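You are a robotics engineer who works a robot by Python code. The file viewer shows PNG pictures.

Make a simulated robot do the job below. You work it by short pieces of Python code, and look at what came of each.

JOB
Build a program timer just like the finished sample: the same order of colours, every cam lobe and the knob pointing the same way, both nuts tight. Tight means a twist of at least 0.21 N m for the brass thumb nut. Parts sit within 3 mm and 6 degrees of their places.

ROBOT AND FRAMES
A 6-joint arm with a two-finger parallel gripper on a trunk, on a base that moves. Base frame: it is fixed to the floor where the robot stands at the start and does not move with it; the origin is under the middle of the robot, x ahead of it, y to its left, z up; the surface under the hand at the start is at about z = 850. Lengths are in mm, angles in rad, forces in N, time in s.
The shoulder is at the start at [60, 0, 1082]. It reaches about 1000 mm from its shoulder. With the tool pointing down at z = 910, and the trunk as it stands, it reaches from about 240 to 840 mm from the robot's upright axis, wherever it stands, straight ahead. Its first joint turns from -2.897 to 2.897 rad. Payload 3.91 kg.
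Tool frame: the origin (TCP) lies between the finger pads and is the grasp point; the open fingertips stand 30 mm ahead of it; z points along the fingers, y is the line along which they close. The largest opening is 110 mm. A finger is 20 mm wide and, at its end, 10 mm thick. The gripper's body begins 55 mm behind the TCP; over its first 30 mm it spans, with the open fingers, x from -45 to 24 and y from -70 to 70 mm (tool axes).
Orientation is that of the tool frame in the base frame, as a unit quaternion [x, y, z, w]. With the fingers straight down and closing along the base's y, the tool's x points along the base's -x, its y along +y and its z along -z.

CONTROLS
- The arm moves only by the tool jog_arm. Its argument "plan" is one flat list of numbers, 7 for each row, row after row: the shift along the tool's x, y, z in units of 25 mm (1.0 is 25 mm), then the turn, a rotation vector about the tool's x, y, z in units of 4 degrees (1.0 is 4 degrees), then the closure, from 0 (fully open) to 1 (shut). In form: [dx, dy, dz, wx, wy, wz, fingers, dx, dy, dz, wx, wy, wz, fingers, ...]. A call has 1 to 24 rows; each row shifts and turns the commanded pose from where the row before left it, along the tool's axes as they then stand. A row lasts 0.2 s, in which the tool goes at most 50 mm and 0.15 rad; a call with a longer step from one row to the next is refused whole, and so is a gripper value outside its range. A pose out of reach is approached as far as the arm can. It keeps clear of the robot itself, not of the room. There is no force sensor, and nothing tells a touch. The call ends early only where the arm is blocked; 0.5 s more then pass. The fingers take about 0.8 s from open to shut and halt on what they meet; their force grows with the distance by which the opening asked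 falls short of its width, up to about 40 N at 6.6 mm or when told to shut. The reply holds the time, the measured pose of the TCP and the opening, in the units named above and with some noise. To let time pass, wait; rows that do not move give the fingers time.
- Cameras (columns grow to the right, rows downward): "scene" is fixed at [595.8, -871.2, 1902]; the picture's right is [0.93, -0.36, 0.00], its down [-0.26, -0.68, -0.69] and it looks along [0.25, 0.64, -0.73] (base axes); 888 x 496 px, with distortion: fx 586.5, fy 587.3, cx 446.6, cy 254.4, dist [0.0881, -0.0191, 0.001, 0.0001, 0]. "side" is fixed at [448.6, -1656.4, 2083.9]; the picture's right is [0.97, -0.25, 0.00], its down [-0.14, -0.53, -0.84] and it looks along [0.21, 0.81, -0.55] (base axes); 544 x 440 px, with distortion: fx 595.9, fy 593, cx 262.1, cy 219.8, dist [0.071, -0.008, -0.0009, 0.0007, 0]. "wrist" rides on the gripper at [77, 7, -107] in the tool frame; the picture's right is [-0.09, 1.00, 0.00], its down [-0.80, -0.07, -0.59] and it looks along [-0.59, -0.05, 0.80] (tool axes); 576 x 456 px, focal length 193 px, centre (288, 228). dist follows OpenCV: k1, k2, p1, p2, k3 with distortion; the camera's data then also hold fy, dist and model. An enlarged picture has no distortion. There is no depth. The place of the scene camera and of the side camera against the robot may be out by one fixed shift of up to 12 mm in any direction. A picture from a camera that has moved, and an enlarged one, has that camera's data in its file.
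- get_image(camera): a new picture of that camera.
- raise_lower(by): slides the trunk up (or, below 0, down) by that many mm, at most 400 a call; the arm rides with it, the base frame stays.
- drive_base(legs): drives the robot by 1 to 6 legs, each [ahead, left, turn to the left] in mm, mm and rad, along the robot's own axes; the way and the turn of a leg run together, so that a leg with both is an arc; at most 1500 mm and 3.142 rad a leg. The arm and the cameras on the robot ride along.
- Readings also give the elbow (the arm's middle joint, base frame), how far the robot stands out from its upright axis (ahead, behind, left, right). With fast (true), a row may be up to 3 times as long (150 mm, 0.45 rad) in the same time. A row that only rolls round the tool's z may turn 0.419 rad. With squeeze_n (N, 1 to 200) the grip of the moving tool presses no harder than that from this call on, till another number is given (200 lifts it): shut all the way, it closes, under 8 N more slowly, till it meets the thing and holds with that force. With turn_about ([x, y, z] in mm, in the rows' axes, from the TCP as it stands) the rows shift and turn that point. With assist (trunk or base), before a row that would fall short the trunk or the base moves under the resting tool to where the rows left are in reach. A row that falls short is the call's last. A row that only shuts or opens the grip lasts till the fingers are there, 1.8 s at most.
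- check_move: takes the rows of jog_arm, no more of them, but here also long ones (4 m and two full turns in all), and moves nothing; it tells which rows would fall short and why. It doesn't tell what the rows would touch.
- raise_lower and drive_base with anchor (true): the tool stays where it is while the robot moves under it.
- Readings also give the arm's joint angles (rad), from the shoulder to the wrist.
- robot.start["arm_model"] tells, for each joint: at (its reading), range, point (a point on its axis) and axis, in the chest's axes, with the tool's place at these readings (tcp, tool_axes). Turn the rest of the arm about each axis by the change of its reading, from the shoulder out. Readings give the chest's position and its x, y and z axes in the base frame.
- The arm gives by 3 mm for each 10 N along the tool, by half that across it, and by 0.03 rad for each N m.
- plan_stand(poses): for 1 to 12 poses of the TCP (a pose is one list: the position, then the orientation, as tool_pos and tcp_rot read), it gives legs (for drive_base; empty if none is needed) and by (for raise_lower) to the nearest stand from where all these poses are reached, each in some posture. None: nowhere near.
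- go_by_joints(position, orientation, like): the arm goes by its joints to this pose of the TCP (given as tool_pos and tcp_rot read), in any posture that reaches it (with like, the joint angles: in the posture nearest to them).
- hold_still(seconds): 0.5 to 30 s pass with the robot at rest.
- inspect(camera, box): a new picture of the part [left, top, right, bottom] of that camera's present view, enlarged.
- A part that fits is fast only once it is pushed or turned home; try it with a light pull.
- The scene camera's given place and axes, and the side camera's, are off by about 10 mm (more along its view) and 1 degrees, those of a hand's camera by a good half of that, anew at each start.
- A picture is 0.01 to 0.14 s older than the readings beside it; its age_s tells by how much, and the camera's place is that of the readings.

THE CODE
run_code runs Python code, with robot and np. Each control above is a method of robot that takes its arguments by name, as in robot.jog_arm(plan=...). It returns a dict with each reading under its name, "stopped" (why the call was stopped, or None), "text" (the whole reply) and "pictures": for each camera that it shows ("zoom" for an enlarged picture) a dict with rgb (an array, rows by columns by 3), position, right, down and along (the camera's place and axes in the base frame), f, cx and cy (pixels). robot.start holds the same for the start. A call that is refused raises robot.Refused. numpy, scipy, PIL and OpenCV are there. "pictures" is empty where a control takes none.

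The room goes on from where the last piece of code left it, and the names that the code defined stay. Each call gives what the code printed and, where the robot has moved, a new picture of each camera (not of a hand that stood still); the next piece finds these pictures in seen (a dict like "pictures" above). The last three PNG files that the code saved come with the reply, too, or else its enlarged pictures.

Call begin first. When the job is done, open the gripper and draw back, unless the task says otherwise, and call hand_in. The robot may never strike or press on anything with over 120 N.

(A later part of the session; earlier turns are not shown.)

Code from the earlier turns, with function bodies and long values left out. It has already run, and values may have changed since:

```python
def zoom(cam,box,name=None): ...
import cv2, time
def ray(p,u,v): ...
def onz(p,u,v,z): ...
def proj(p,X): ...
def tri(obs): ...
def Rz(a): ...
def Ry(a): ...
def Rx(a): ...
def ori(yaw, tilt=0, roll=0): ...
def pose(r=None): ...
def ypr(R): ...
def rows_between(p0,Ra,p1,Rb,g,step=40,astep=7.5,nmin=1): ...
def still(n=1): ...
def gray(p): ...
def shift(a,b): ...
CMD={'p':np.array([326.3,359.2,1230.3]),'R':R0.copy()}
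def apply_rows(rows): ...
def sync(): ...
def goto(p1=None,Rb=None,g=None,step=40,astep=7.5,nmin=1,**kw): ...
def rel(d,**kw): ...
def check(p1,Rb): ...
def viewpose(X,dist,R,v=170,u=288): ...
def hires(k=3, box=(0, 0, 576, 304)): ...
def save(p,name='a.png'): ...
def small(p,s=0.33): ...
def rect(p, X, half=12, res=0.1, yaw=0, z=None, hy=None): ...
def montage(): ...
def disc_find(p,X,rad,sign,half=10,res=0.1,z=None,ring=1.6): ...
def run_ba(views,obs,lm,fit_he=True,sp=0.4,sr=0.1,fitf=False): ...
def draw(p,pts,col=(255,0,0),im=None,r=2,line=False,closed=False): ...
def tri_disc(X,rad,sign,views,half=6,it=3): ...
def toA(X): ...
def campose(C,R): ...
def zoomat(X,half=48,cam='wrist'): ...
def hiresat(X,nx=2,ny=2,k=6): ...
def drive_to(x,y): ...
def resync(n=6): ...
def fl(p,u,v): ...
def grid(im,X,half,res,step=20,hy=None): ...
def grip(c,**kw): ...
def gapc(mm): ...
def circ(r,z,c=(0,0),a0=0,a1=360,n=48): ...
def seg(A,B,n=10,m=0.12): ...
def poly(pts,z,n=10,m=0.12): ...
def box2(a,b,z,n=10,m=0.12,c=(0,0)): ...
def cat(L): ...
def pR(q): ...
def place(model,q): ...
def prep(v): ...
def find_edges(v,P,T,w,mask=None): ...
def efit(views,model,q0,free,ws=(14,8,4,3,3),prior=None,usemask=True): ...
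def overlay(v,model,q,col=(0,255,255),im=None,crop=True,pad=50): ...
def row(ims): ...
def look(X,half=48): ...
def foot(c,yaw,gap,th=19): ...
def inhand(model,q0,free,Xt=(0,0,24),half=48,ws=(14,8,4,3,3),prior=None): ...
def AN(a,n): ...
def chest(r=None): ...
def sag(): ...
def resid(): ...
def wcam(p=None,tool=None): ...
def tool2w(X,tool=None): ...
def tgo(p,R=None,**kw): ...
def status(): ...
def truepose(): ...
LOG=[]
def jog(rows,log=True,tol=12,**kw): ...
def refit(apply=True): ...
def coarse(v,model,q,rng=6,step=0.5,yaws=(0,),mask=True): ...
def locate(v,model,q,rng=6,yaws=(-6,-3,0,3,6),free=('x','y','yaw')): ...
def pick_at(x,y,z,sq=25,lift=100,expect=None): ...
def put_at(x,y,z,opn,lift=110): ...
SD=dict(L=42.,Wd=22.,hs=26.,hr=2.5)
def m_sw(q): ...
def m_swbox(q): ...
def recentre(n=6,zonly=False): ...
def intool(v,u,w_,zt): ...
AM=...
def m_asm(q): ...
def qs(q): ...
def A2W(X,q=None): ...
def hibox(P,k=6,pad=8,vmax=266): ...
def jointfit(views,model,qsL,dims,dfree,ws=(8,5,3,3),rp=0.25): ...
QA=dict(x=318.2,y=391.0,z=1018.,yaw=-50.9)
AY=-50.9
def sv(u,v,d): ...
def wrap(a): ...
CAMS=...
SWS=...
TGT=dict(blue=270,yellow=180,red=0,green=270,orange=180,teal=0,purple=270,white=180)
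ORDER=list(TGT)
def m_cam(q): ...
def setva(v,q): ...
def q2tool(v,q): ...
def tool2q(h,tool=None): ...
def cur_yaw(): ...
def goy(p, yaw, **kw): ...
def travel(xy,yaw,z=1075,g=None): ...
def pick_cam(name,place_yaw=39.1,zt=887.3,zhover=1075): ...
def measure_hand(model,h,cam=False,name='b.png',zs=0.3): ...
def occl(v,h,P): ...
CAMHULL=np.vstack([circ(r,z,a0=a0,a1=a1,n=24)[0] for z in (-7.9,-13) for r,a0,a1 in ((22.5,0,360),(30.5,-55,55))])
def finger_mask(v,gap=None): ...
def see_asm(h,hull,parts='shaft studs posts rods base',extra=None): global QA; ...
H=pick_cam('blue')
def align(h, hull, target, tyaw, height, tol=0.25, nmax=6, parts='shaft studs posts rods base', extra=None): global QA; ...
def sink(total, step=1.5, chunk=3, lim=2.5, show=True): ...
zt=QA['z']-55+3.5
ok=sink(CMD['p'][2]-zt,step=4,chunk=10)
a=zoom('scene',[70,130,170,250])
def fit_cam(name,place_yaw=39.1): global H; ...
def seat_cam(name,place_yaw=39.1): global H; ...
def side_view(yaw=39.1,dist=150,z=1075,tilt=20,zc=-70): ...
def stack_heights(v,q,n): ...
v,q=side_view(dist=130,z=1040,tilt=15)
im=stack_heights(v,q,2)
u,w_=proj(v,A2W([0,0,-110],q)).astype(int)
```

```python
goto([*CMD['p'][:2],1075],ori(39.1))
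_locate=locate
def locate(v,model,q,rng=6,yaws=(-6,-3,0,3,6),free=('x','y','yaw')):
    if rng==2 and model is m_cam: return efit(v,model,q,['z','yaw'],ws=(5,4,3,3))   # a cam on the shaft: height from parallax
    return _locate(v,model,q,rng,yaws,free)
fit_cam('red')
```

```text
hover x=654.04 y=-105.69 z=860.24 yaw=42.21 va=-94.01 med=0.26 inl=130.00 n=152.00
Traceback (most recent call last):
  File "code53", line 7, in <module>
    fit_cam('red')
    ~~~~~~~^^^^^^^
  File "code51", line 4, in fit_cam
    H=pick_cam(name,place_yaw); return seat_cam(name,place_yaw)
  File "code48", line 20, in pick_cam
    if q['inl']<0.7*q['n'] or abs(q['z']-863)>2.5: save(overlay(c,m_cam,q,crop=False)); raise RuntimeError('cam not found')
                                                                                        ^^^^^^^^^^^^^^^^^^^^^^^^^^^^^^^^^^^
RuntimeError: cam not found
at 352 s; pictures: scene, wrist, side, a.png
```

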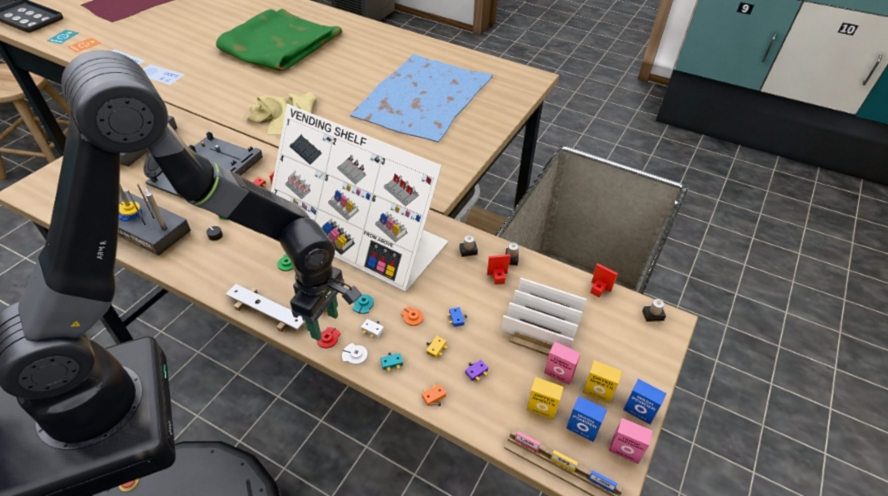

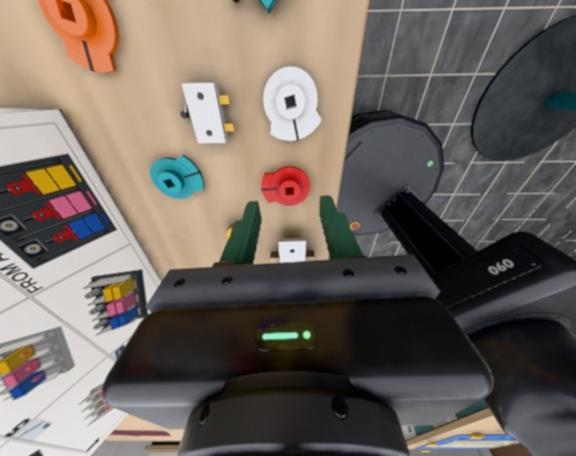

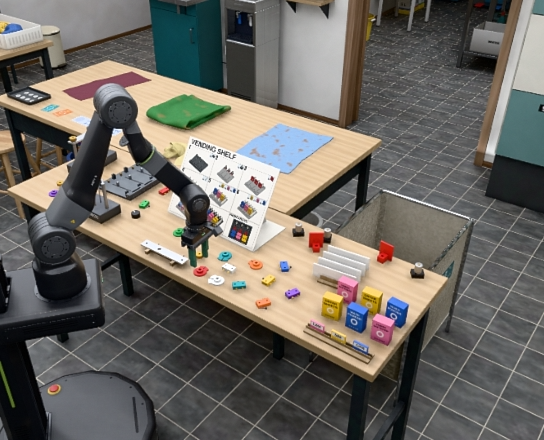

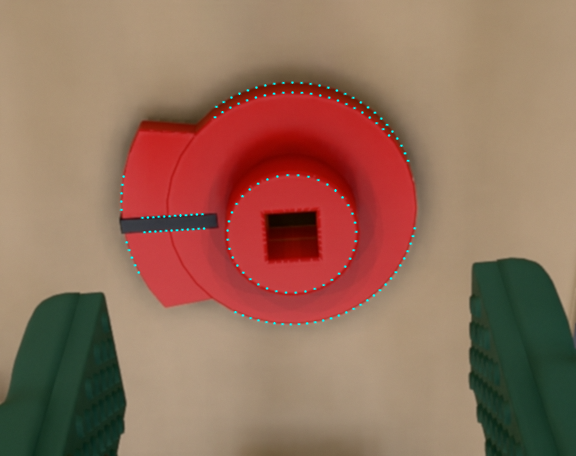

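```python
status(); print(np.array([l[2]-l[0] for l in LOG[-14:]]).T)
del LOG[:-45]; refit()
def pick_cam(name,place_yaw=39.1,zt=887.0,zhover=1075):
    q0=CAMS[name]; gy=lambda q: (place_yaw+q['yaw']-(TGT[name]+AY)+100)%360-100
    if np.hypot(*(CMD['p'][:2]-[q0['x'],q0['y']]))>15: travel([q0['x'],q0['y']],gy(q0),zhover,g=gapc(50))
    goto([q0['x'],q0['y'],925]); still()
    c=look([q0['x'],q0['y'],860]); q=locate(c,m_cam,setva(c,q0),free=('x','y','z','yaw')); print('hover',qs(q))
    if q['inl']<0.65*q['n'] or abs(q['z']-863)>4: save(overlay(c,m_cam,q,crop=False)); raise RuntimeError('cam not found')
    goy([q['x'],q['y'],900],gy(q),step=15); still()
    c=look([q['x'],q['y'],860]); q=locate(c,m_cam,setva(c,q),rng=3,yaws=(0,),free=('x','y','z','yaw')); print('near',qs(q))
    goto([q['x'],q['y'],zt+q['z']-863],step=5,g=gapc(44))
    for it in range(3):
        still(); c=look([q['x'],q['y'],860]); q=locate(c,m_cam,setva(c,q),rng=3,yaws=(0,),free=('x','y','z','yaw')); h=q2tool(c,q); print('at',qs(q),h['p'])
        assert abs(h['p'][0])<4 and abs(h['p'][1])<4 and 20<h['p'][2]<28
        e=h['p']-[0,0.2,zt-863]
        if (abs(e[0])<1.6 and abs(e[1])<1.2 and abs(e[2])<1.3) or it==2: break
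        rel(CMD['R']@e*0.8,nmin=2)
    g=grip(1,squeeze_n=25); assert 19<g<23.5,g
    rel([0,0,12],step=6); rel([0,0,50]); still(); h['p'][1]=0.2
    return measure_hand(m_cam,h,cam=True)
fit_cam('red')
```

```text
t 351.5 true [ 655.45 -106.82  925.  ] [132.96   0.     0.  ] sag [0. 0. 0.] res [ 3.35 -1.28  2.6 ] gap 50.5 q7 -2.121
[[-0.12 -0.22 -0.14 -0.04 -0.14 -1.54 -0.64 -0.26  0.54  0.01  0.81 -0.49 -0.45  3.35]
 [ 1.4   1.3   1.01 -0.51  0.19 -0.31 -0.71  0.79  0.49 -0.42  1.01  2.71 -0.98 -1.18]
 [ 0.6   0.2  -0.2  -0.97  0.03  0.23 -2.2   1.7  -1.09 -1.2   1.5   1.   -0.1   2.5 ]]
refit [-0.24 -0.19 -0.17 -0.1   0.05 -0.17] rms [1.05 1.1  1.12] 45 22
hover x=653.96 y=-106.99 z=860.56 yaw=41.97 va=-94.04 med=0.22 inl=132.00 n=152.00
near x=655.59 y=-106.67 z=860.32 yaw=42.07 va=-94.01 med=0.31 inl=127.00 n=152.00
at x=655.80 y=-107.59 z=860.90 yaw=42.19 va=-94.11 med=0.41 inl=99.00 n=152.00 [ 0.83  0.46 23.41]
hand [ 1.59  0.13 23.27] free [ 1.64  0.14 23.14] -0.29 yaw=41.84 ry=-0.21 rx=0.21 med=0.33 inl=85.00 n=152.00 gap 21.7
align 0 err [ 0.97  1.14 -1.17] yaw -0.1 | asm [ 319.55  390.57 1016.9   -51.12   -0.08   -0.14] 186 0.35
align 1 err [-0.76 -0.23 -1.61] yaw -0.1 | asm [ 318.79  390.33 1015.29  -51.13   -0.08   -0.15] 186 0.31
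align 2 err [ 0.14  0.75 -0.39] yaw -0.1 | asm [ 319.08  391.12 1015.22  -51.13   -0.09   -0.16] 189 0.3
align 3 err [-0.28 -0.63 -0.25] yaw -0.09 | asm [ 318.77  390.34 1015.36  -51.12   -0.08   -0.15] 182 0.35
align 4 err [0.7  0.08 0.24] yaw -0.1 | asm [ 319.53  390.55 1015.85  -51.12   -0.09   -0.15] 180 0.31
sink lag [0.9 1.7 1.1]
hand [ 1.52  0.2  23.34] free [ 1.52  0.19 23.31] -0.08 yaw=-50.91 ry=-0.15 rx=0.28 med=0.36 inl=92.00 n=152.00 gap 21.7
after entry: offset [-0.64  0.    5.71] slip [-0.08  0.07  0.07]
sink lag [-0.9   0.8  -0.5   1.6   0.1   0.1   1.4  -1.1  -0.55]
t 384.2 true [320.25 391.49 964.83] [39.1 -0.  -0. ] sag [0. 0. 0.] res [0.45 0.11 1.07] gap 21.7 q7 0.843
red seat error z 1.08 yaw -0.04 asm x=317.74 y=391.01 z=1014.81 yaw=-51.13 rx=-0.07 ry=-0.14 med=0.28 inl=214.00 n=240.00
at 387 s; pictures: scene, wrist, side, a.png
```

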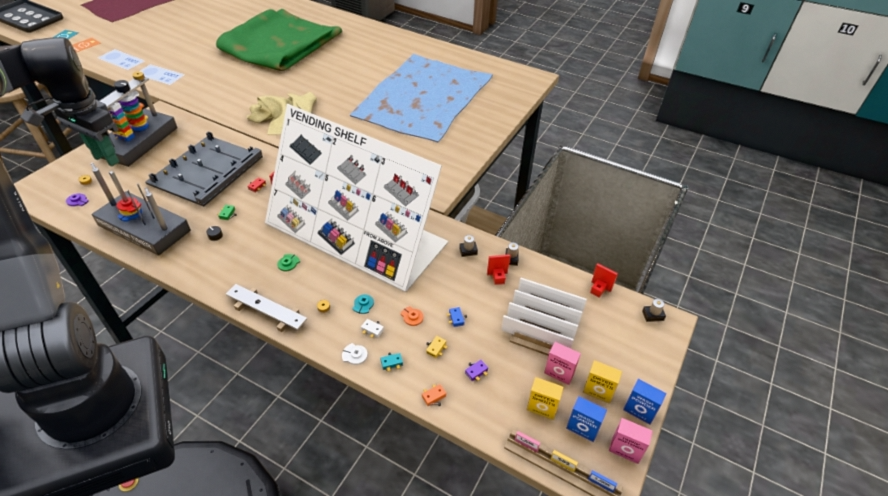

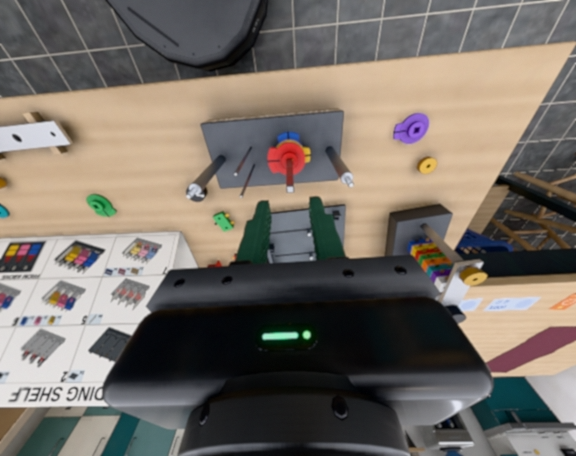

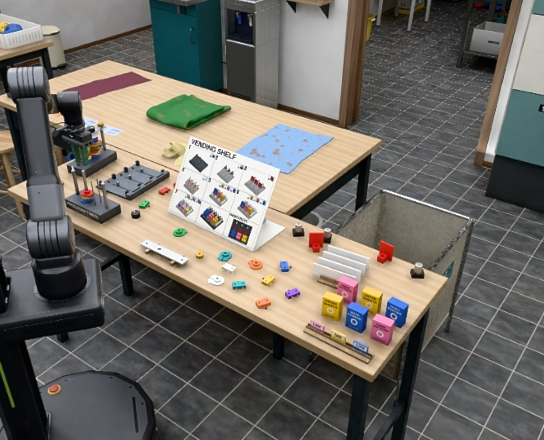

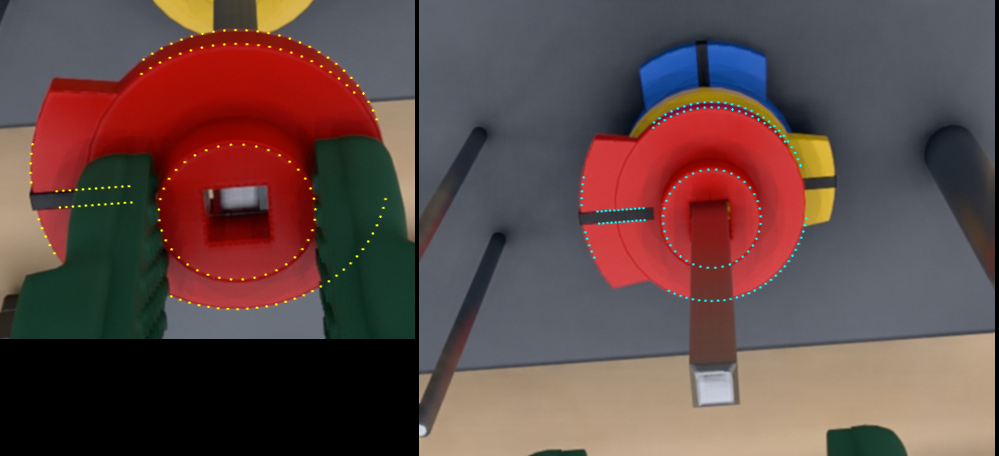

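```python
recentre(8)
fit_cam('green',129.1)
```

```text
recentre [-0.19  1.28  1.34]
hover x=623.51 y=136.28 z=861.10 yaw=41.69 va=85.99 med=0.20 inl=146.00 n=150.00
near x=623.57 y=137.89 z=861.43 yaw=41.75 va=85.99 med=0.31 inl=133.00 n=150.00
at x=623.20 y=136.17 z=861.66 yaw=41.77 va=85.93 med=0.37 inl=113.00 n=150.00 [-1.03 -1.42 23.77]
at x=622.70 y=135.56 z=861.65 yaw=41.80 va=85.84 med=0.36 inl=111.00 n=150.00 [-0.33 -0.9  23.97]
hand [-0.3   0.23 23.5 ] free [-0.26  0.23 23.37] -0.65 yaw=41.88 ry=-0.57 rx=-0.17 med=0.38 inl=82.00 n=150.00 gap 21.4
align 0 err [-1.53  0.15 -0.3 ] yaw -0.28 | asm [ 317.98  390.69 1016.55  -50.99   -0.07   -0.  ] 180 0.23
align 1 err [-0.84  0.01 -0.74] yaw -0.27 | asm [ 317.14  390.7  1016.11  -50.99   -0.07   -0.01] 178 0.21
align 2 err [ 0.35  0.04 -0.79] yaw -0.27 | asm [ 317.66  390.74 1016.07  -50.99   -0.07   -0.01] 178 0.22
sink lag [2.  1.3 0.5]
hand [-0.31  0.33 23.5 ] free [-0.34  0.36 23.56] 0.19 yaw=-140.56 ry=-0.04 rx=-0.11 med=0.42 inl=73.00 n=150.00 gap 21.4
after entry: offset [0.28 0.26 6.11] slip [-0.01  0.1   0.  ]
sink lag [0.6  0.1  0.9  2.1  1.1  0.2  0.8  0.81]
t 424.3 true [317.89 390.81 967.54] [129.1  -0.    0. ] sag [0. 0. 0.] res [ 0.71 -0.31  0.16] gap 21.4 q7 -0.719
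green seat error z 0.35 yaw -0.2 asm x=315.21 y=391.38 z=1015.83 yaw=-50.97 rx=-0.06 ry=-0.01 med=0.23 inl=223.00 n=240.00
at 428 s; pictures: scene, wrist, side, a.png
```

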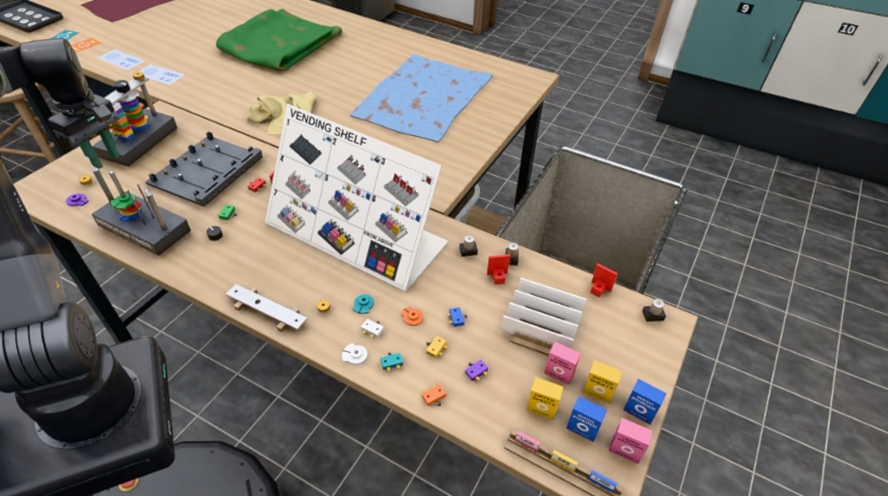

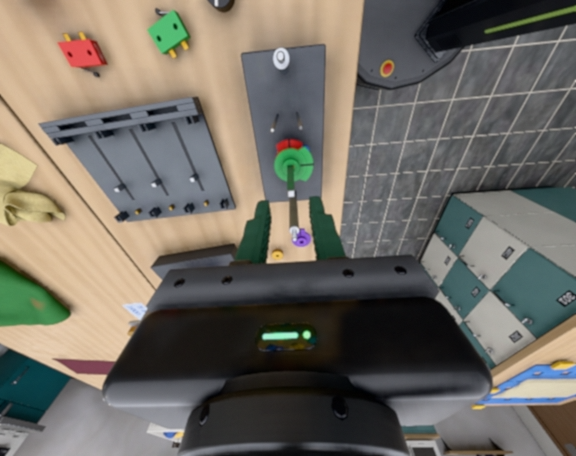

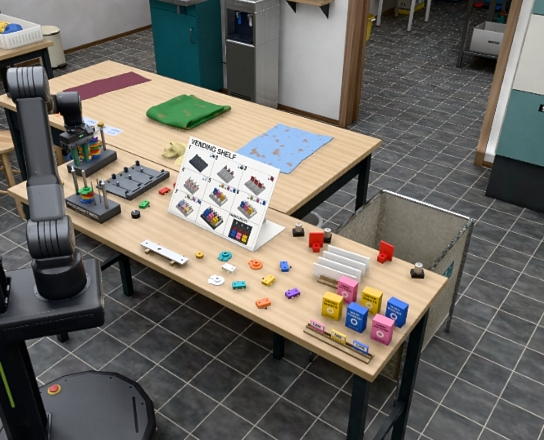

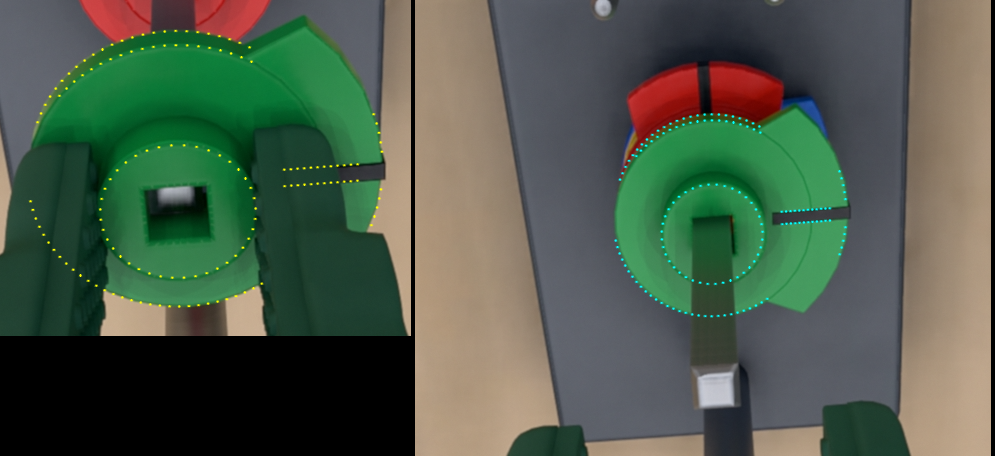

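```python
fit_cam('orange'); import shutil; shutil.copy('a.png','b.png')
fit_cam('teal')
```

```text
hover x=845.06 y=-120.56 z=861.95 yaw=114.02 va=85.99 med=0.16 inl=140.00 n=150.00
near x=845.88 y=-119.07 z=863.05 yaw=113.74 va=85.99 med=0.27 inl=136.00 n=150.00
at x=846.47 y=-119.00 z=862.33 yaw=113.51 va=86.27 med=0.30 inl=119.00 n=150.00 [-0.57 -0.18 24.73]
hand [-0.49  0.13 24.86] free [-0.47  0.15 24.77] 0.03 yaw=113.83 ry=-0.01 rx=-0.27 med=0.31 inl=92.00 n=150.00 gap 21.4
align 0 err [-0.08  0.44 -1.24] yaw 0.16 | asm [ 317.53  391.22 1015.82  -50.94   -0.06    0.22] 187 0.3
align 1 err [0.01 0.58 0.58] yaw 0.15 | asm [ 317.54  391.8  1016.41  -50.94   -0.07    0.22] 184 0.32
align 2 err [0.73 0.47 1.21] yaw 0.15 | asm [ 318.26  392.15 1017.04  -50.94   -0.07    0.22] 188 0.31
align 3 err [ 0.87 -0.19 -0.58] yaw 0.16 | asm [ 318.99  391.87 1016.21  -50.93   -0.06    0.23] 189 0.32
align 4 err [-0.3   0.38 -0.98] yaw 0.16 | asm [ 318.52  392.29 1015.81  -50.93   -0.07    0.22] 181 0.34
sink lag [0.  0.6 0.3]
hand [-0.39  0.28 24.8 ] free [-0.29  0.3  24.53] 0.31 yaw=128.62 ry=0.20 rx=-0.64 med=0.34 inl=89.00 n=150.00 gap 21.4
after entry: offset [-0.17 -0.76  6.82] slip [ 0.1   0.15 -0.06]
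sink lag [-1.8  -0.3   1.2  -0.9   0.4   0.8   0.46]
t 464.3 true [318.21 391.23 980.41] [39.1 -0.   0. ] sag [0. 0. 0.] res [ 2.39 -0.53  1.89] gap 21.4 q7 0.852
orange seat error z 3.01 yaw -0.31 asm x=318.97 y=391.70 z=1014.98 yaw=-50.96 rx=-0.00 ry=0.22 med=0.30 inl=213.00 n=240.00
hover x=757.57 y=-43.05 z=862.91 yaw=234.44 va=-94.01 med=0.28 inl=140.00 n=152.00
near x=756.71 y=-42.95 z=862.43 yaw=234.24 va=-94.01 med=0.26 inl=128.00 n=152.00
at x=756.41 y=-41.88 z=861.01 yaw=234.27 va=-93.82 med=0.24 inl=125.00 n=152.00 [ 0.87  0.7  25.41]
at x=757.63 y=-41.30 z=860.89 yaw=234.32 va=-93.65 med=0.28 inl=116.00 n=152.00 [-0.48  1.48 24.41]
at x=757.61 y=-41.12 z=860.35 yaw=234.31 va=-93.59 med=0.27 inl=117.00 n=152.00 [ 0.02  0.59 24.62]
hand [-0.34  0.09 24.61] free [-0.33  0.1  24.54] -0.13 yaw=-126.22 ry=-0.09 rx=0.17 med=0.34 inl=87.00 n=152.00 gap 21.4
align 0 err [-0.42 -0.38 -1.01] yaw 0.64 | asm [ 318.03  391.95 1015.8   -50.92   -0.11    0.26] 183 0.34
align 1 err [-0.06 -0.31 -0.18] yaw -0.22 | asm [ 318.03  391.63 1015.62  -51.14    0.04    0.09] 185 0.29
sink lag [-1.2 -1.1 -1.9]
hand [-0.31  0.09 24.71] free [-0.3   0.08 24.54] -0.01 yaw=-50.93 ry=-0.14 rx=0.57 med=0.44 inl=85.00 n=152.00 gap 21.4
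after entry: offset [ 0.11 -0.15  5.71] slip [0.03 0.   0.1 ]
sink lag [0.2  1.5  0.8  2.1  2.2  1.71]
t 500.0 true [317.97 391.52 993.9 ] [39.74 -0.    0.  ] sag [0. 0. 0.] res [ 0.73 -2.32  1.4 ] gap 21.4 q7 0.836
teal seat error z 0.68 yaw 0.37 asm x=318.94 y=390.57 z=1016.84 yaw=-51.13 rx=-0.17 ry=0.04 med=0.30 inl=212.00 n=240.00
at 503 s; pictures: scene, wrist, side, b.png, a.png
```

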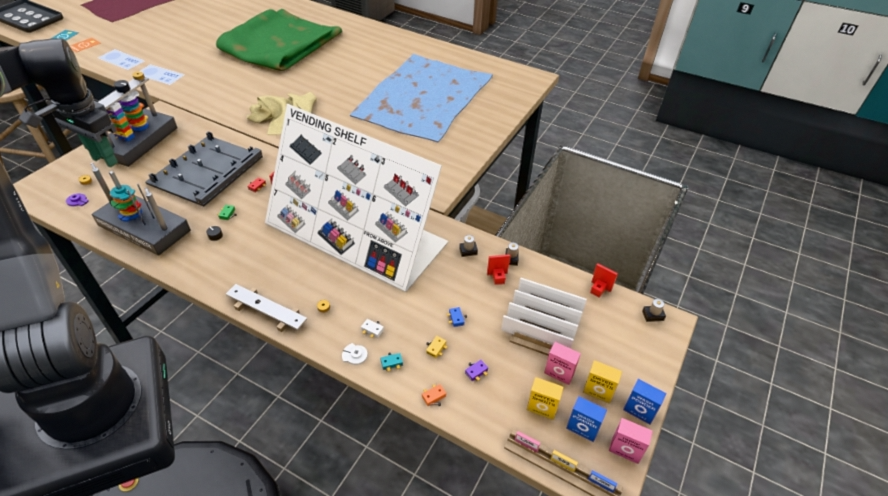

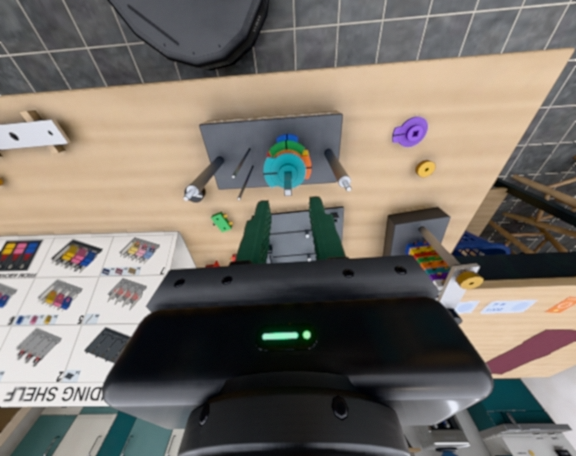

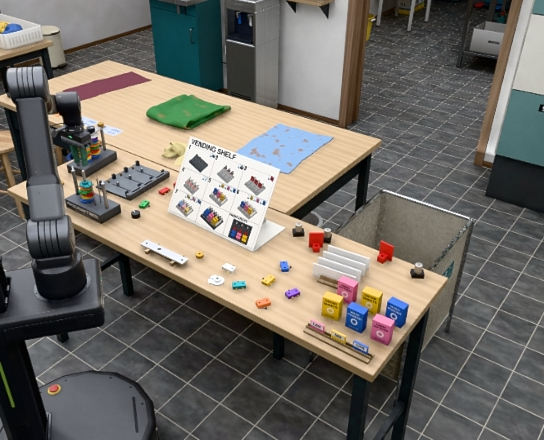

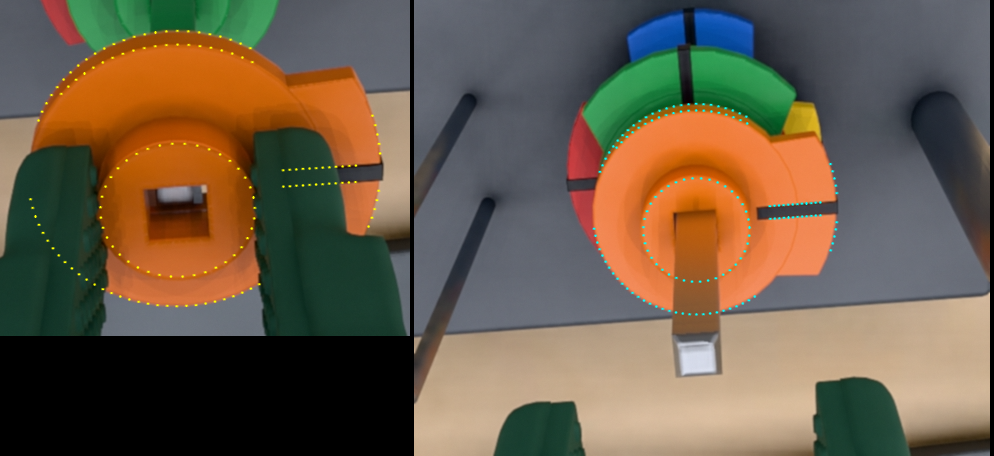

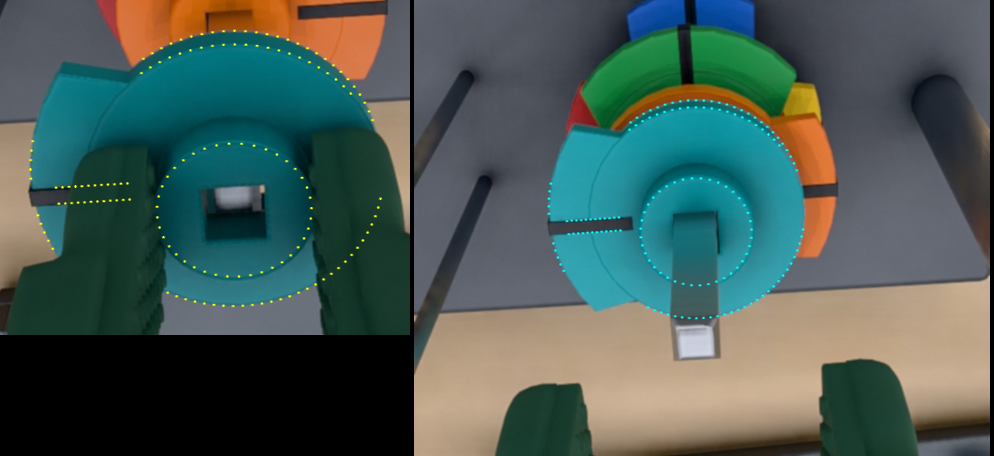

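```python
fit_cam('purple',129.1); shutil.copy('a.png','b.png')
fit_cam('white')
```

```text
hover x=182.08 y=538.45 z=859.71 yaw=-46.64 va=85.99 med=0.19 inl=147.00 n=150.00
near x=183.11 y=538.71 z=859.56 yaw=-46.54 va=85.99 med=0.21 inl=138.00 n=150.00
at x=185.40 y=538.87 z=860.35 yaw=-46.61 va=85.90 med=0.32 inl=125.00 n=150.00 [ 1.78  1.46 23.22]
at x=184.82 y=539.00 z=861.24 yaw=-46.63 va=86.25 med=0.29 inl=121.00 n=150.00 [ 0.02 -0.04 22.95]
hand [ 0.25  0.14 23.52] free [ 0.2   0.16 23.52] 0.26 yaw=-46.35 ry=0.12 rx=-0.21 med=0.36 inl=79.00 n=150.00 gap 21.5
align 0 err [-1.   -1.01 -1.74] yaw -0.69 | asm [ 317.02  390.64 1014.88  -51.31    0.02    0.07] 187 0.21
align 1 err [0.31 0.77 1.02] yaw 0.33 | asm [ 317.32  391.43 1015.9   -50.97    0.04    0.17] 186 0.21
align 2 err [ 0.16 -0.29  0.  ] yaw 0.34 | asm [ 317.42  390.99 1015.7   -50.97    0.04    0.18] 183 0.23
sink lag [1.  1.6 0.5]
hand [ 0.37  0.19 23.3 ] free [ 0.3   0.2  23.38] 0.65 yaw=-141.60 ry=0.56 rx=-0.23 med=0.54 inl=86.00 n=150.00 gap 21.5
after entry: offset [-0.17  0.21  7.41] slip [ 0.12  0.04 -0.22]
sink lag [ 0.6   0.3  -0.6  -0.4   0.59]
t 535.4 true [ 317.12  391.67 1004.33] [128.41  -0.     0.  ] sag [0. 0. 0.] res [-0.32 -0.97  2.07] gap 21.5 q7 -0.703
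purple seat error z 2.02 yaw -0.55 asm x=318.25 y=391.19 z=1014.11 yaw=-50.98 rx=0.06 ry=0.22 med=0.20 inl=220.00 n=240.00
hover x=703.17 y=-166.93 z=858.86 yaw=141.67 va=85.99 med=0.26 inl=108.00 n=150.00
Traceback (most recent call last):
  File "code57", line 3, in <module>
    fit_cam('white')
    ~~~~~~~^^^^^^^^^
  File "code51", line 4, in fit_cam
    H=pick_cam(name,place_yaw); return seat_cam(name,place_yaw)
  File "code54", line 9, in pick_cam
    if q['inl']<0.65*q['n'] or abs(q['z']-863)>4: save(overlay(c,m_cam,q,crop=False)); raise RuntimeError('cam not found')
                                                                                       ^^^^^^^^^^^^^^^^^^^^^^^^^^^^^^^^^^^
RuntimeError: cam not found
at 545 s; pictures: scene, wrist, side, b.png, a.png
```

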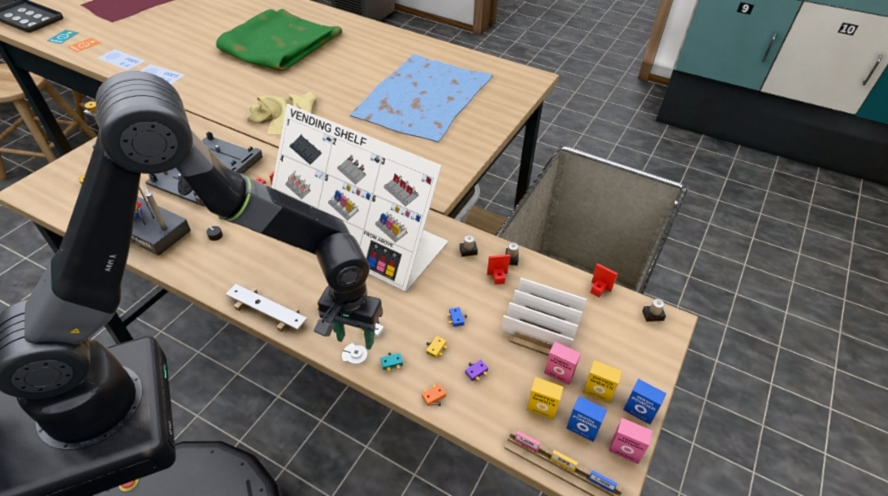

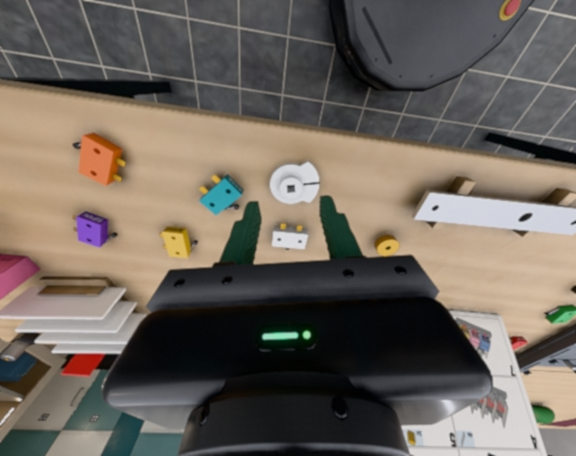

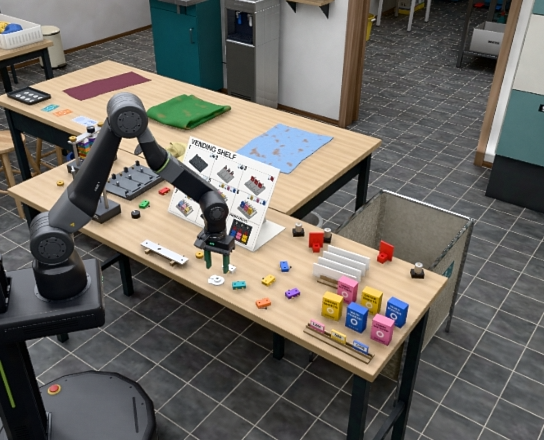

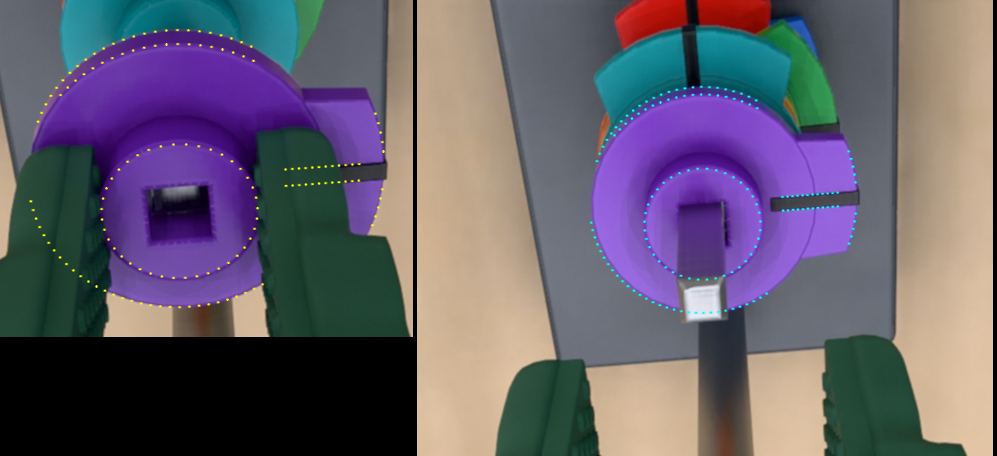

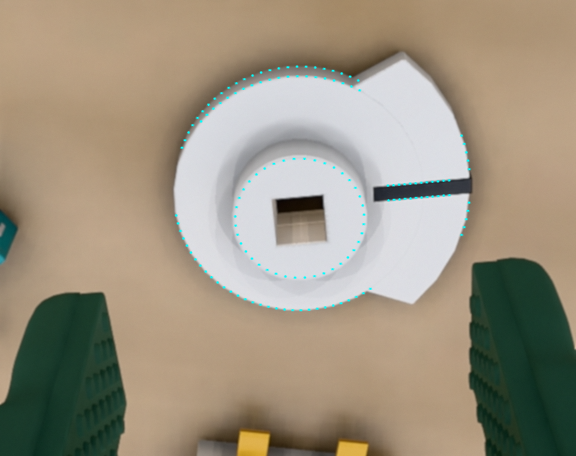

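```python
status(); print(np.array([l[2]-l[0] for l in LOG[-20:]]).T)
del LOG[:-30]; refit(); QA['z']+=2
fit_cam('white')
```

```text
t 544.7 true [ 704.75 -167.78  925.  ] [50.96 -0.    0.  ] sag [0. 0. 0.] res [ 0.85 -0.22  3.1 ] gap 50.3 q7 -0.845
[[-0.39 -0.69  1.21  0.79 -0.11 -1.27  0.3  -1.04  3.06  2.12  0.49 -0.43  0.07  0.17  1.31  1.11  0.61  0.58  0.45  0.95]
 [ 0.42 -0.78  0.42 -2.21 -1.01  0.78 -1.3  -2.49 -0.09 -0.85 -0.91 -1.06 -1.46  0.34 -0.81  0.39 -1.51  0.63 -1.72 -0.22]
 [ 0.93  1.73  0.4   1.3   0.98  0.6   0.    1.4   2.7   2.2   2.84  1.61  2.71  1.    1.1   0.96  0.7   3.    3.8   2.6 ]]
refit [ 0.38 -0.38  1.27  0.04 -0.01  0.02] rms [0.98 0.94 1.06] 30 10
hover x=703.14 y=-167.65 z=860.23 yaw=141.71 va=86.04 med=0.25 inl=111.00 n=150.00
near x=702.59 y=-167.39 z=860.61 yaw=141.65 va=85.99 med=0.26 inl=116.00 n=150.00
at x=702.40 y=-168.23 z=862.20 yaw=141.54 va=86.05 med=0.36 inl=98.00 n=150.00 [ 0.78 -0.37 22.41]
at x=702.85 y=-168.47 z=862.07 yaw=141.56 va=86.20 med=0.36 inl=104.00 n=150.00 [ 0.07 -0.41 23.81]
hand [ 0.19  0.07 24.57] free [ 0.24  0.15 24.23] 0.53 yaw=141.82 ry=0.27 rx=-1.40 med=0.51 inl=71.00 n=150.00 gap 21.6
align 0 err [ 1.49 -1.71 -3.72] yaw -0.6 | asm [ 318.95  389.28 1014.98  -51.38    0.13   -0.09] 183 0.26
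align 1 err [0.57 0.61 0.37] yaw -0.09 | asm [ 319.51  389.91 1015.35  -51.47    0.15   -0.02] 181 0.3
align 2 err [-0.59  1.21  0.98] yaw -0.09 | asm [ 318.82  391.   1015.95  -51.47    0.14   -0.03] 182 0.31
align 3 err [0.48 0.12 0.32] yaw -0.09 | asm [ 319.42  390.88 1016.08  -51.47    0.15   -0.02] 183 0.26
align 4 err [ 0.24  0.38 -0.06] yaw -0.09 | asm [ 319.56  391.23 1015.69  -51.47    0.15   -0.02] 184 0.3
sink lag [0.1 0.  0.7]
hand [ 0.2   0.19 24.44] free [-0.07  0.06 25.25] 0.01 yaw=128.02 ry=0.57 rx=-0.49 med=0.30 inl=85.00 n=150.00 gap 21.6
after entry: offset [-0.23  0.21  7.38] slip [ 0.01  0.12 -0.13]
sink lag [-2.2  -0.8  -1.45]
t 572.9 true [ 319.51  391.35 1018.38] [38.5 -0.   0. ] sag [0. 0. 0.] res [-0.21  0.05  1.12] gap 21.6 q7 0.85
white seat error z 0.7 yaw -0.8 asm x=319.61 y=389.99 z=1014.41 yaw=-50.97 rx=0.13 ry=0.04 med=0.25 inl=207.00 n=240.00
at 576 s; pictures: scene, wrist, side, a.png
```

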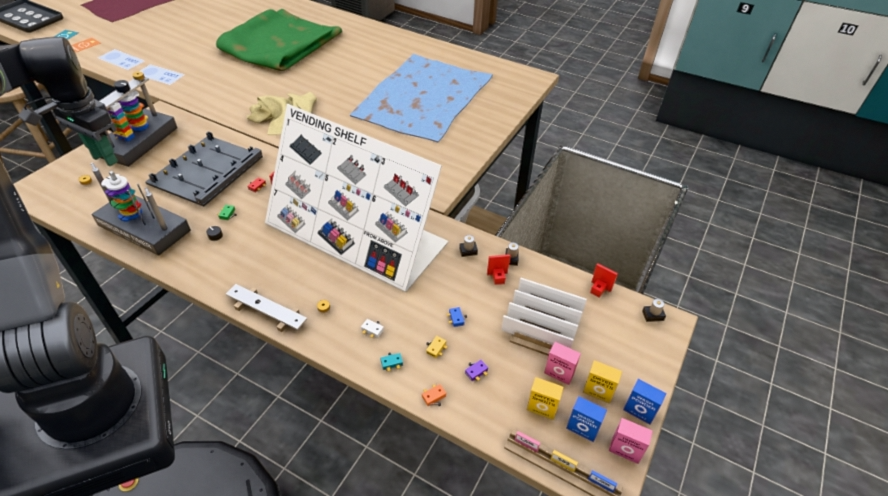

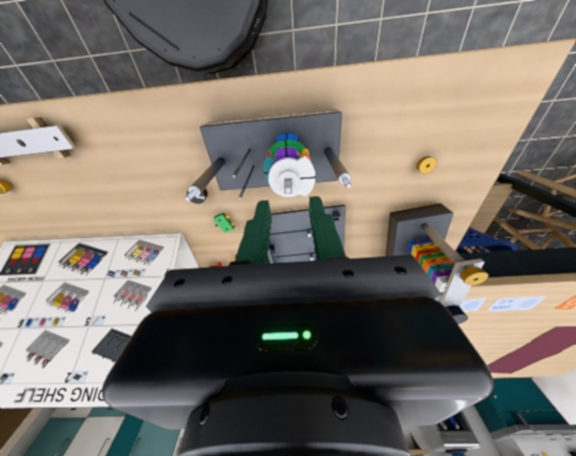

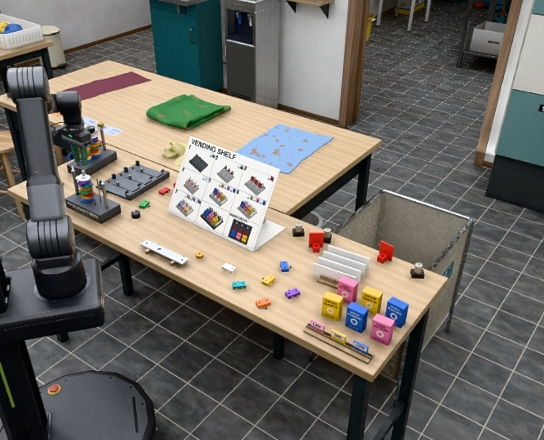

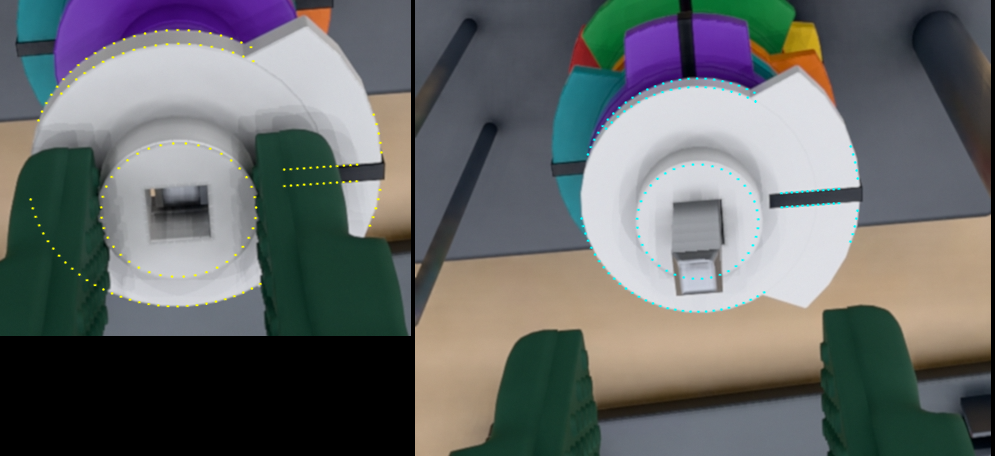

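```python
CMD['p']=CMD['p']+[0,0,1.5]
for l in LOG: l[0]=l[0]+[0,0,1.5]
QA['z']=1017.
SD.update(hr=2.5,ht=13.,tz=-6.,tx=19.,ty=10.,tw=6.)
def m_sw(q):
    d={**SD,**q}; L=box2(d['Wd'],d['L'],0,18,0.08)+[circ(d['hr'],0,(0,s*d['hs']/2),n=20) for s in (1,-1)]
    for s in (1,-1):
        for t in (1,-1): L.append(seg([13,s*d['ty']+t*d['tw']/2,d['tz']],[18.5,s*d['ty']+t*d['tw']/2,d['tz']],4))
    L.append(seg([12,-5,-d['ht']],[12,5,-d['ht']],6))
    return cat(L)
q0=SWS['blue']; gy=wrap(q0['yaw']+180); CV=[];CQ=[]
travel([q0['x'],q0['y']],gy,1075,g=gapc(60))
for z,yaw in [(930,gy-25),(930,gy+25),(903,gy)]:
    goto([q0['x'],q0['y'],z],ori(yaw)); still(); c=look([q0['x'],q0['y'],860]); q=locate(c,m_sw,q0,free=('x','y','z','yaw')); CV.append(c); CQ.append({k:q[k] for k in ('x','y','z','yaw')}); print(qs(q))
dims,CQ=jointfit(CV,m_sw,CQ,SD,['Wd','hs','hr','ht','tz','ty','tw'],ws=(6,4,3,3)); print(qs(dims)); [print(qs(q)) for q in CQ]
save(row([overlay(c,m_sw,{**q,**dims},(255,255,0),pad=40) for c,q in zip(CV,CQ)]))
```

```text
x=934.66 y=-157.49 z=862.25 yaw=171.71 med=0.37 inl=95.00 n=134.00
x=932.97 y=-155.76 z=861.51 yaw=171.64 med=0.70 inl=86.00 n=134.00
x=933.56 y=-156.56 z=862.49 yaw=171.93 med=0.44 inl=78.00 n=134.00
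median res 0.1357221448998333
L=42.00 Wd=23.88 hs=26.12 hr=2.86 ht=12.36 tz=-5.97 tx=19.00 ty=10.06 tw=5.86
rx=-0.14 ry=-0.25 x=934.48 y=-157.36 z=862.62 yaw=171.72
rx=0.11 ry=-0.35 x=932.88 y=-155.74 z=861.60 yaw=171.70
rx=-0.03 ry=0.06 x=933.51 y=-156.55 z=862.58 yaw=171.94
at 587 s; pictures: scene, wrist, side, a.png
```

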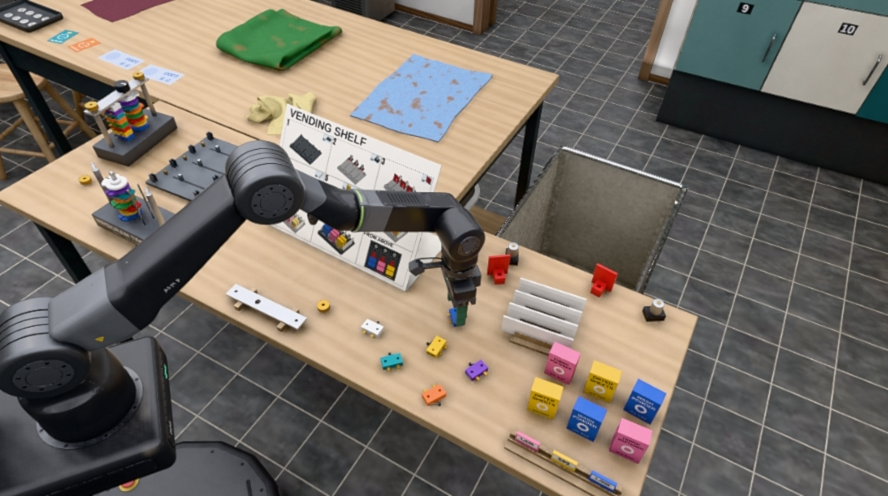

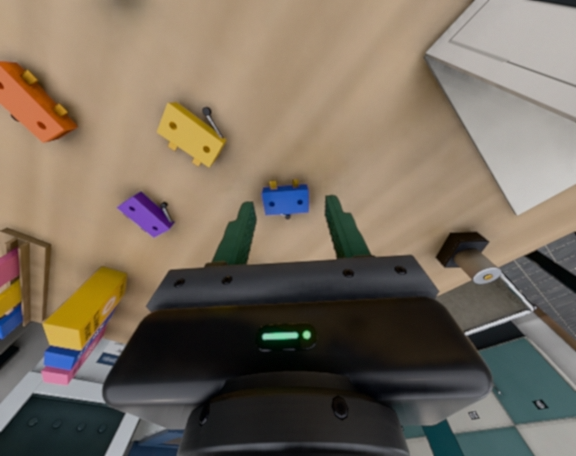

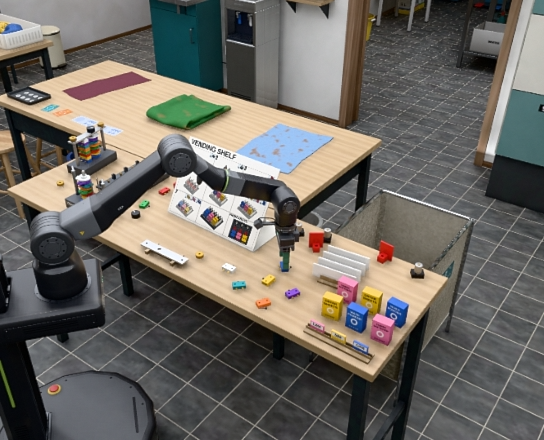

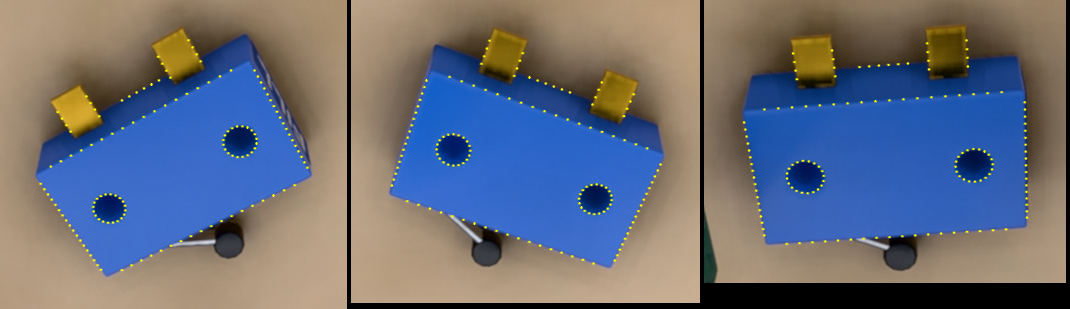

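```python
SD.update(L=41.85,Wd=23.8,hs=26.,hr=2.85,ht=12.35,tz=-5.95,ty=10.,tw=5.85)
SWHULL=np.array([[x,y,z] for x,yy in ((12.5,21.5),(-12.5,21.5),(20.5,13.5),(-22,4)) for y in (yy,-yy) for z in (0,-13)])
def pick_sw(name,zt=886.5,flip=False):
    q0=SWS[name]; gy=lambda q: (q['yaw']+(0 if flip else 180)+100)%360-100
    if np.hypot(*(CMD['p'][:2]-[q0['x'],q0['y']]))>15: travel([q0['x'],q0['y']],gy(q0),1075,g=gapc(58))
    goto([q0['x'],q0['y'],925],g=gapc(58)); still()
    c=look([q0['x'],q0['y'],860]); q=locate(c,m_sw,q0,rng=7,yaws=(-9,-6,-3,0,3,6,9),free=('x','y','z','yaw')); print('hover',qs(q))
    if q['inl']<0.55*q['n'] or abs(q['z']-863)>4.5: save(overlay(c,m_sw,q,crop=False)); raise RuntimeError('switch not found')
    goy([q['x'],q['y'],902],gy(q),step=15); still()
    c=look([q['x'],q['y'],860]); q=locate(c,m_sw,q,rng=3,yaws=(0,),free=('x','y','z','yaw')); print('near',qs(q))
    goto([q['x'],q['y'],zt+q['z']-863],step=5)
    for it in range(3):
        still(); c=look([q['x'],q['y'],860]); q=locate(c,m_sw,q,rng=3,yaws=(0,),free=('x','y','z','yaw')); h=q2tool(c,q); print('at',qs(q),h['p'])
        assert abs(h['p'][0])<4 and abs(h['p'][1])<4.5 and 19<h['p'][2]<28
        e=h['p']-[0,0.2,zt-863]
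        if (abs(e[0])<1.6 and abs(e[1])<1.2 and abs(e[2])<1.3) or it==2: break
        rel(CMD['R']@e*0.8,nmin=2)
    g=grip(1,squeeze_n=25); assert 39<g<43.5,g
    rel([0,0,12],step=6); rel([0,0,50]); still(); h['p'][1]=0.2
    return measure_hand(m_sw,h)
_m_asm=m_asm
def m_asm(q):
    P,T=_m_asm(q); L=[(P,T)]
    if 'sil' in q.get('parts',''):
        C=(np.array(wcam()['position'])-[QA['x'],QA['y'],QA['z']])@Rz(QA['yaw'])
        for s in (1,-1):
            c=np.array([AM['xs'],s*AM['hs']/2]); d=C[:2]-c; d/=np.linalg.norm(d); n=np.array([-d[1],d[0]])
            for t in (1,-1): L.append(seg([*(c+t*n*q.get('rrod',2.)),-22],[*(c+t*n*q.get('rrod',2.)),q.get('zlow',ZLOW)],16,0.02))
    return cat(L)
ZLOW=-122
CAMOCC=np.vstack([circ(31,z,n=24)[0] for z in (-22,-126)])
POSTOCC=np.vstack([circ(6.5,z,(104,0),n=16)[0] for z in (-25,-126)])
H=pick_sw('blue')
def over_rods(h,hgt):
    R=ori(129.1); T=A2W([56,0,-18+13+hgt])-R@h['p']; travel(T,129.1,1075); goto(T,step=10); still()
over_rods(H,35)
for parts in ('studs posts rods base','studs posts base','studs posts base sil','studs posts rods base sil'):
    v,q=see_asm(H,SWHULL,parts); print(parts,A2W([56,0,-18],q),qs(q))
save(row([H['im'],overlay(v,m_asm,q,(255,0,0),pad=15)]))
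```

```text
hover x=934.08 y=-155.69 z=863.39 yaw=171.90 med=0.14 inl=131.00 n=134.00
near x=933.76 y=-156.24 z=863.02 yaw=171.84 med=0.22 inl=129.00 n=134.00
at x=933.39 y=-155.77 z=863.17 yaw=171.88 med=0.21 inl=132.00 n=134.00 [ 0.43  0.41 23.35]
hand [-0.09  0.24 23.87] free [-0.18  0.23 24.03] 0.26 yaw=171.84 ry=0.11 rx=0.01 med=0.39 inl=96.00 n=134.00 gap 41.5
studs posts rods base [351.58 346.18 999.24] x=316.26 y=389.61 z=1017.30 yaw=-50.94 rx=0.19 ry=0.06 med=0.17 inl=107.00 n=220.00
studs posts base [351.58 346.18 999.24] x=316.26 y=389.62 z=1017.30 yaw=-50.94 rx=0.19 ry=0.06 med=0.17 inl=105.00 n=192.00
studs posts base sil [351.59 346.2  999.24] x=316.29 y=389.64 z=1017.30 yaw=-50.96 rx=0.18 ry=0.06 med=0.24 inl=161.00 n=256.00
studs posts rods base sil [351.59 346.2  999.24] x=316.29 y=389.64 z=1017.30 yaw=-50.96 rx=0.18 ry=0.06 med=0.22 inl=161.00 n=284.00
at 602 s; pictures: scene, wrist, side, a.png
```

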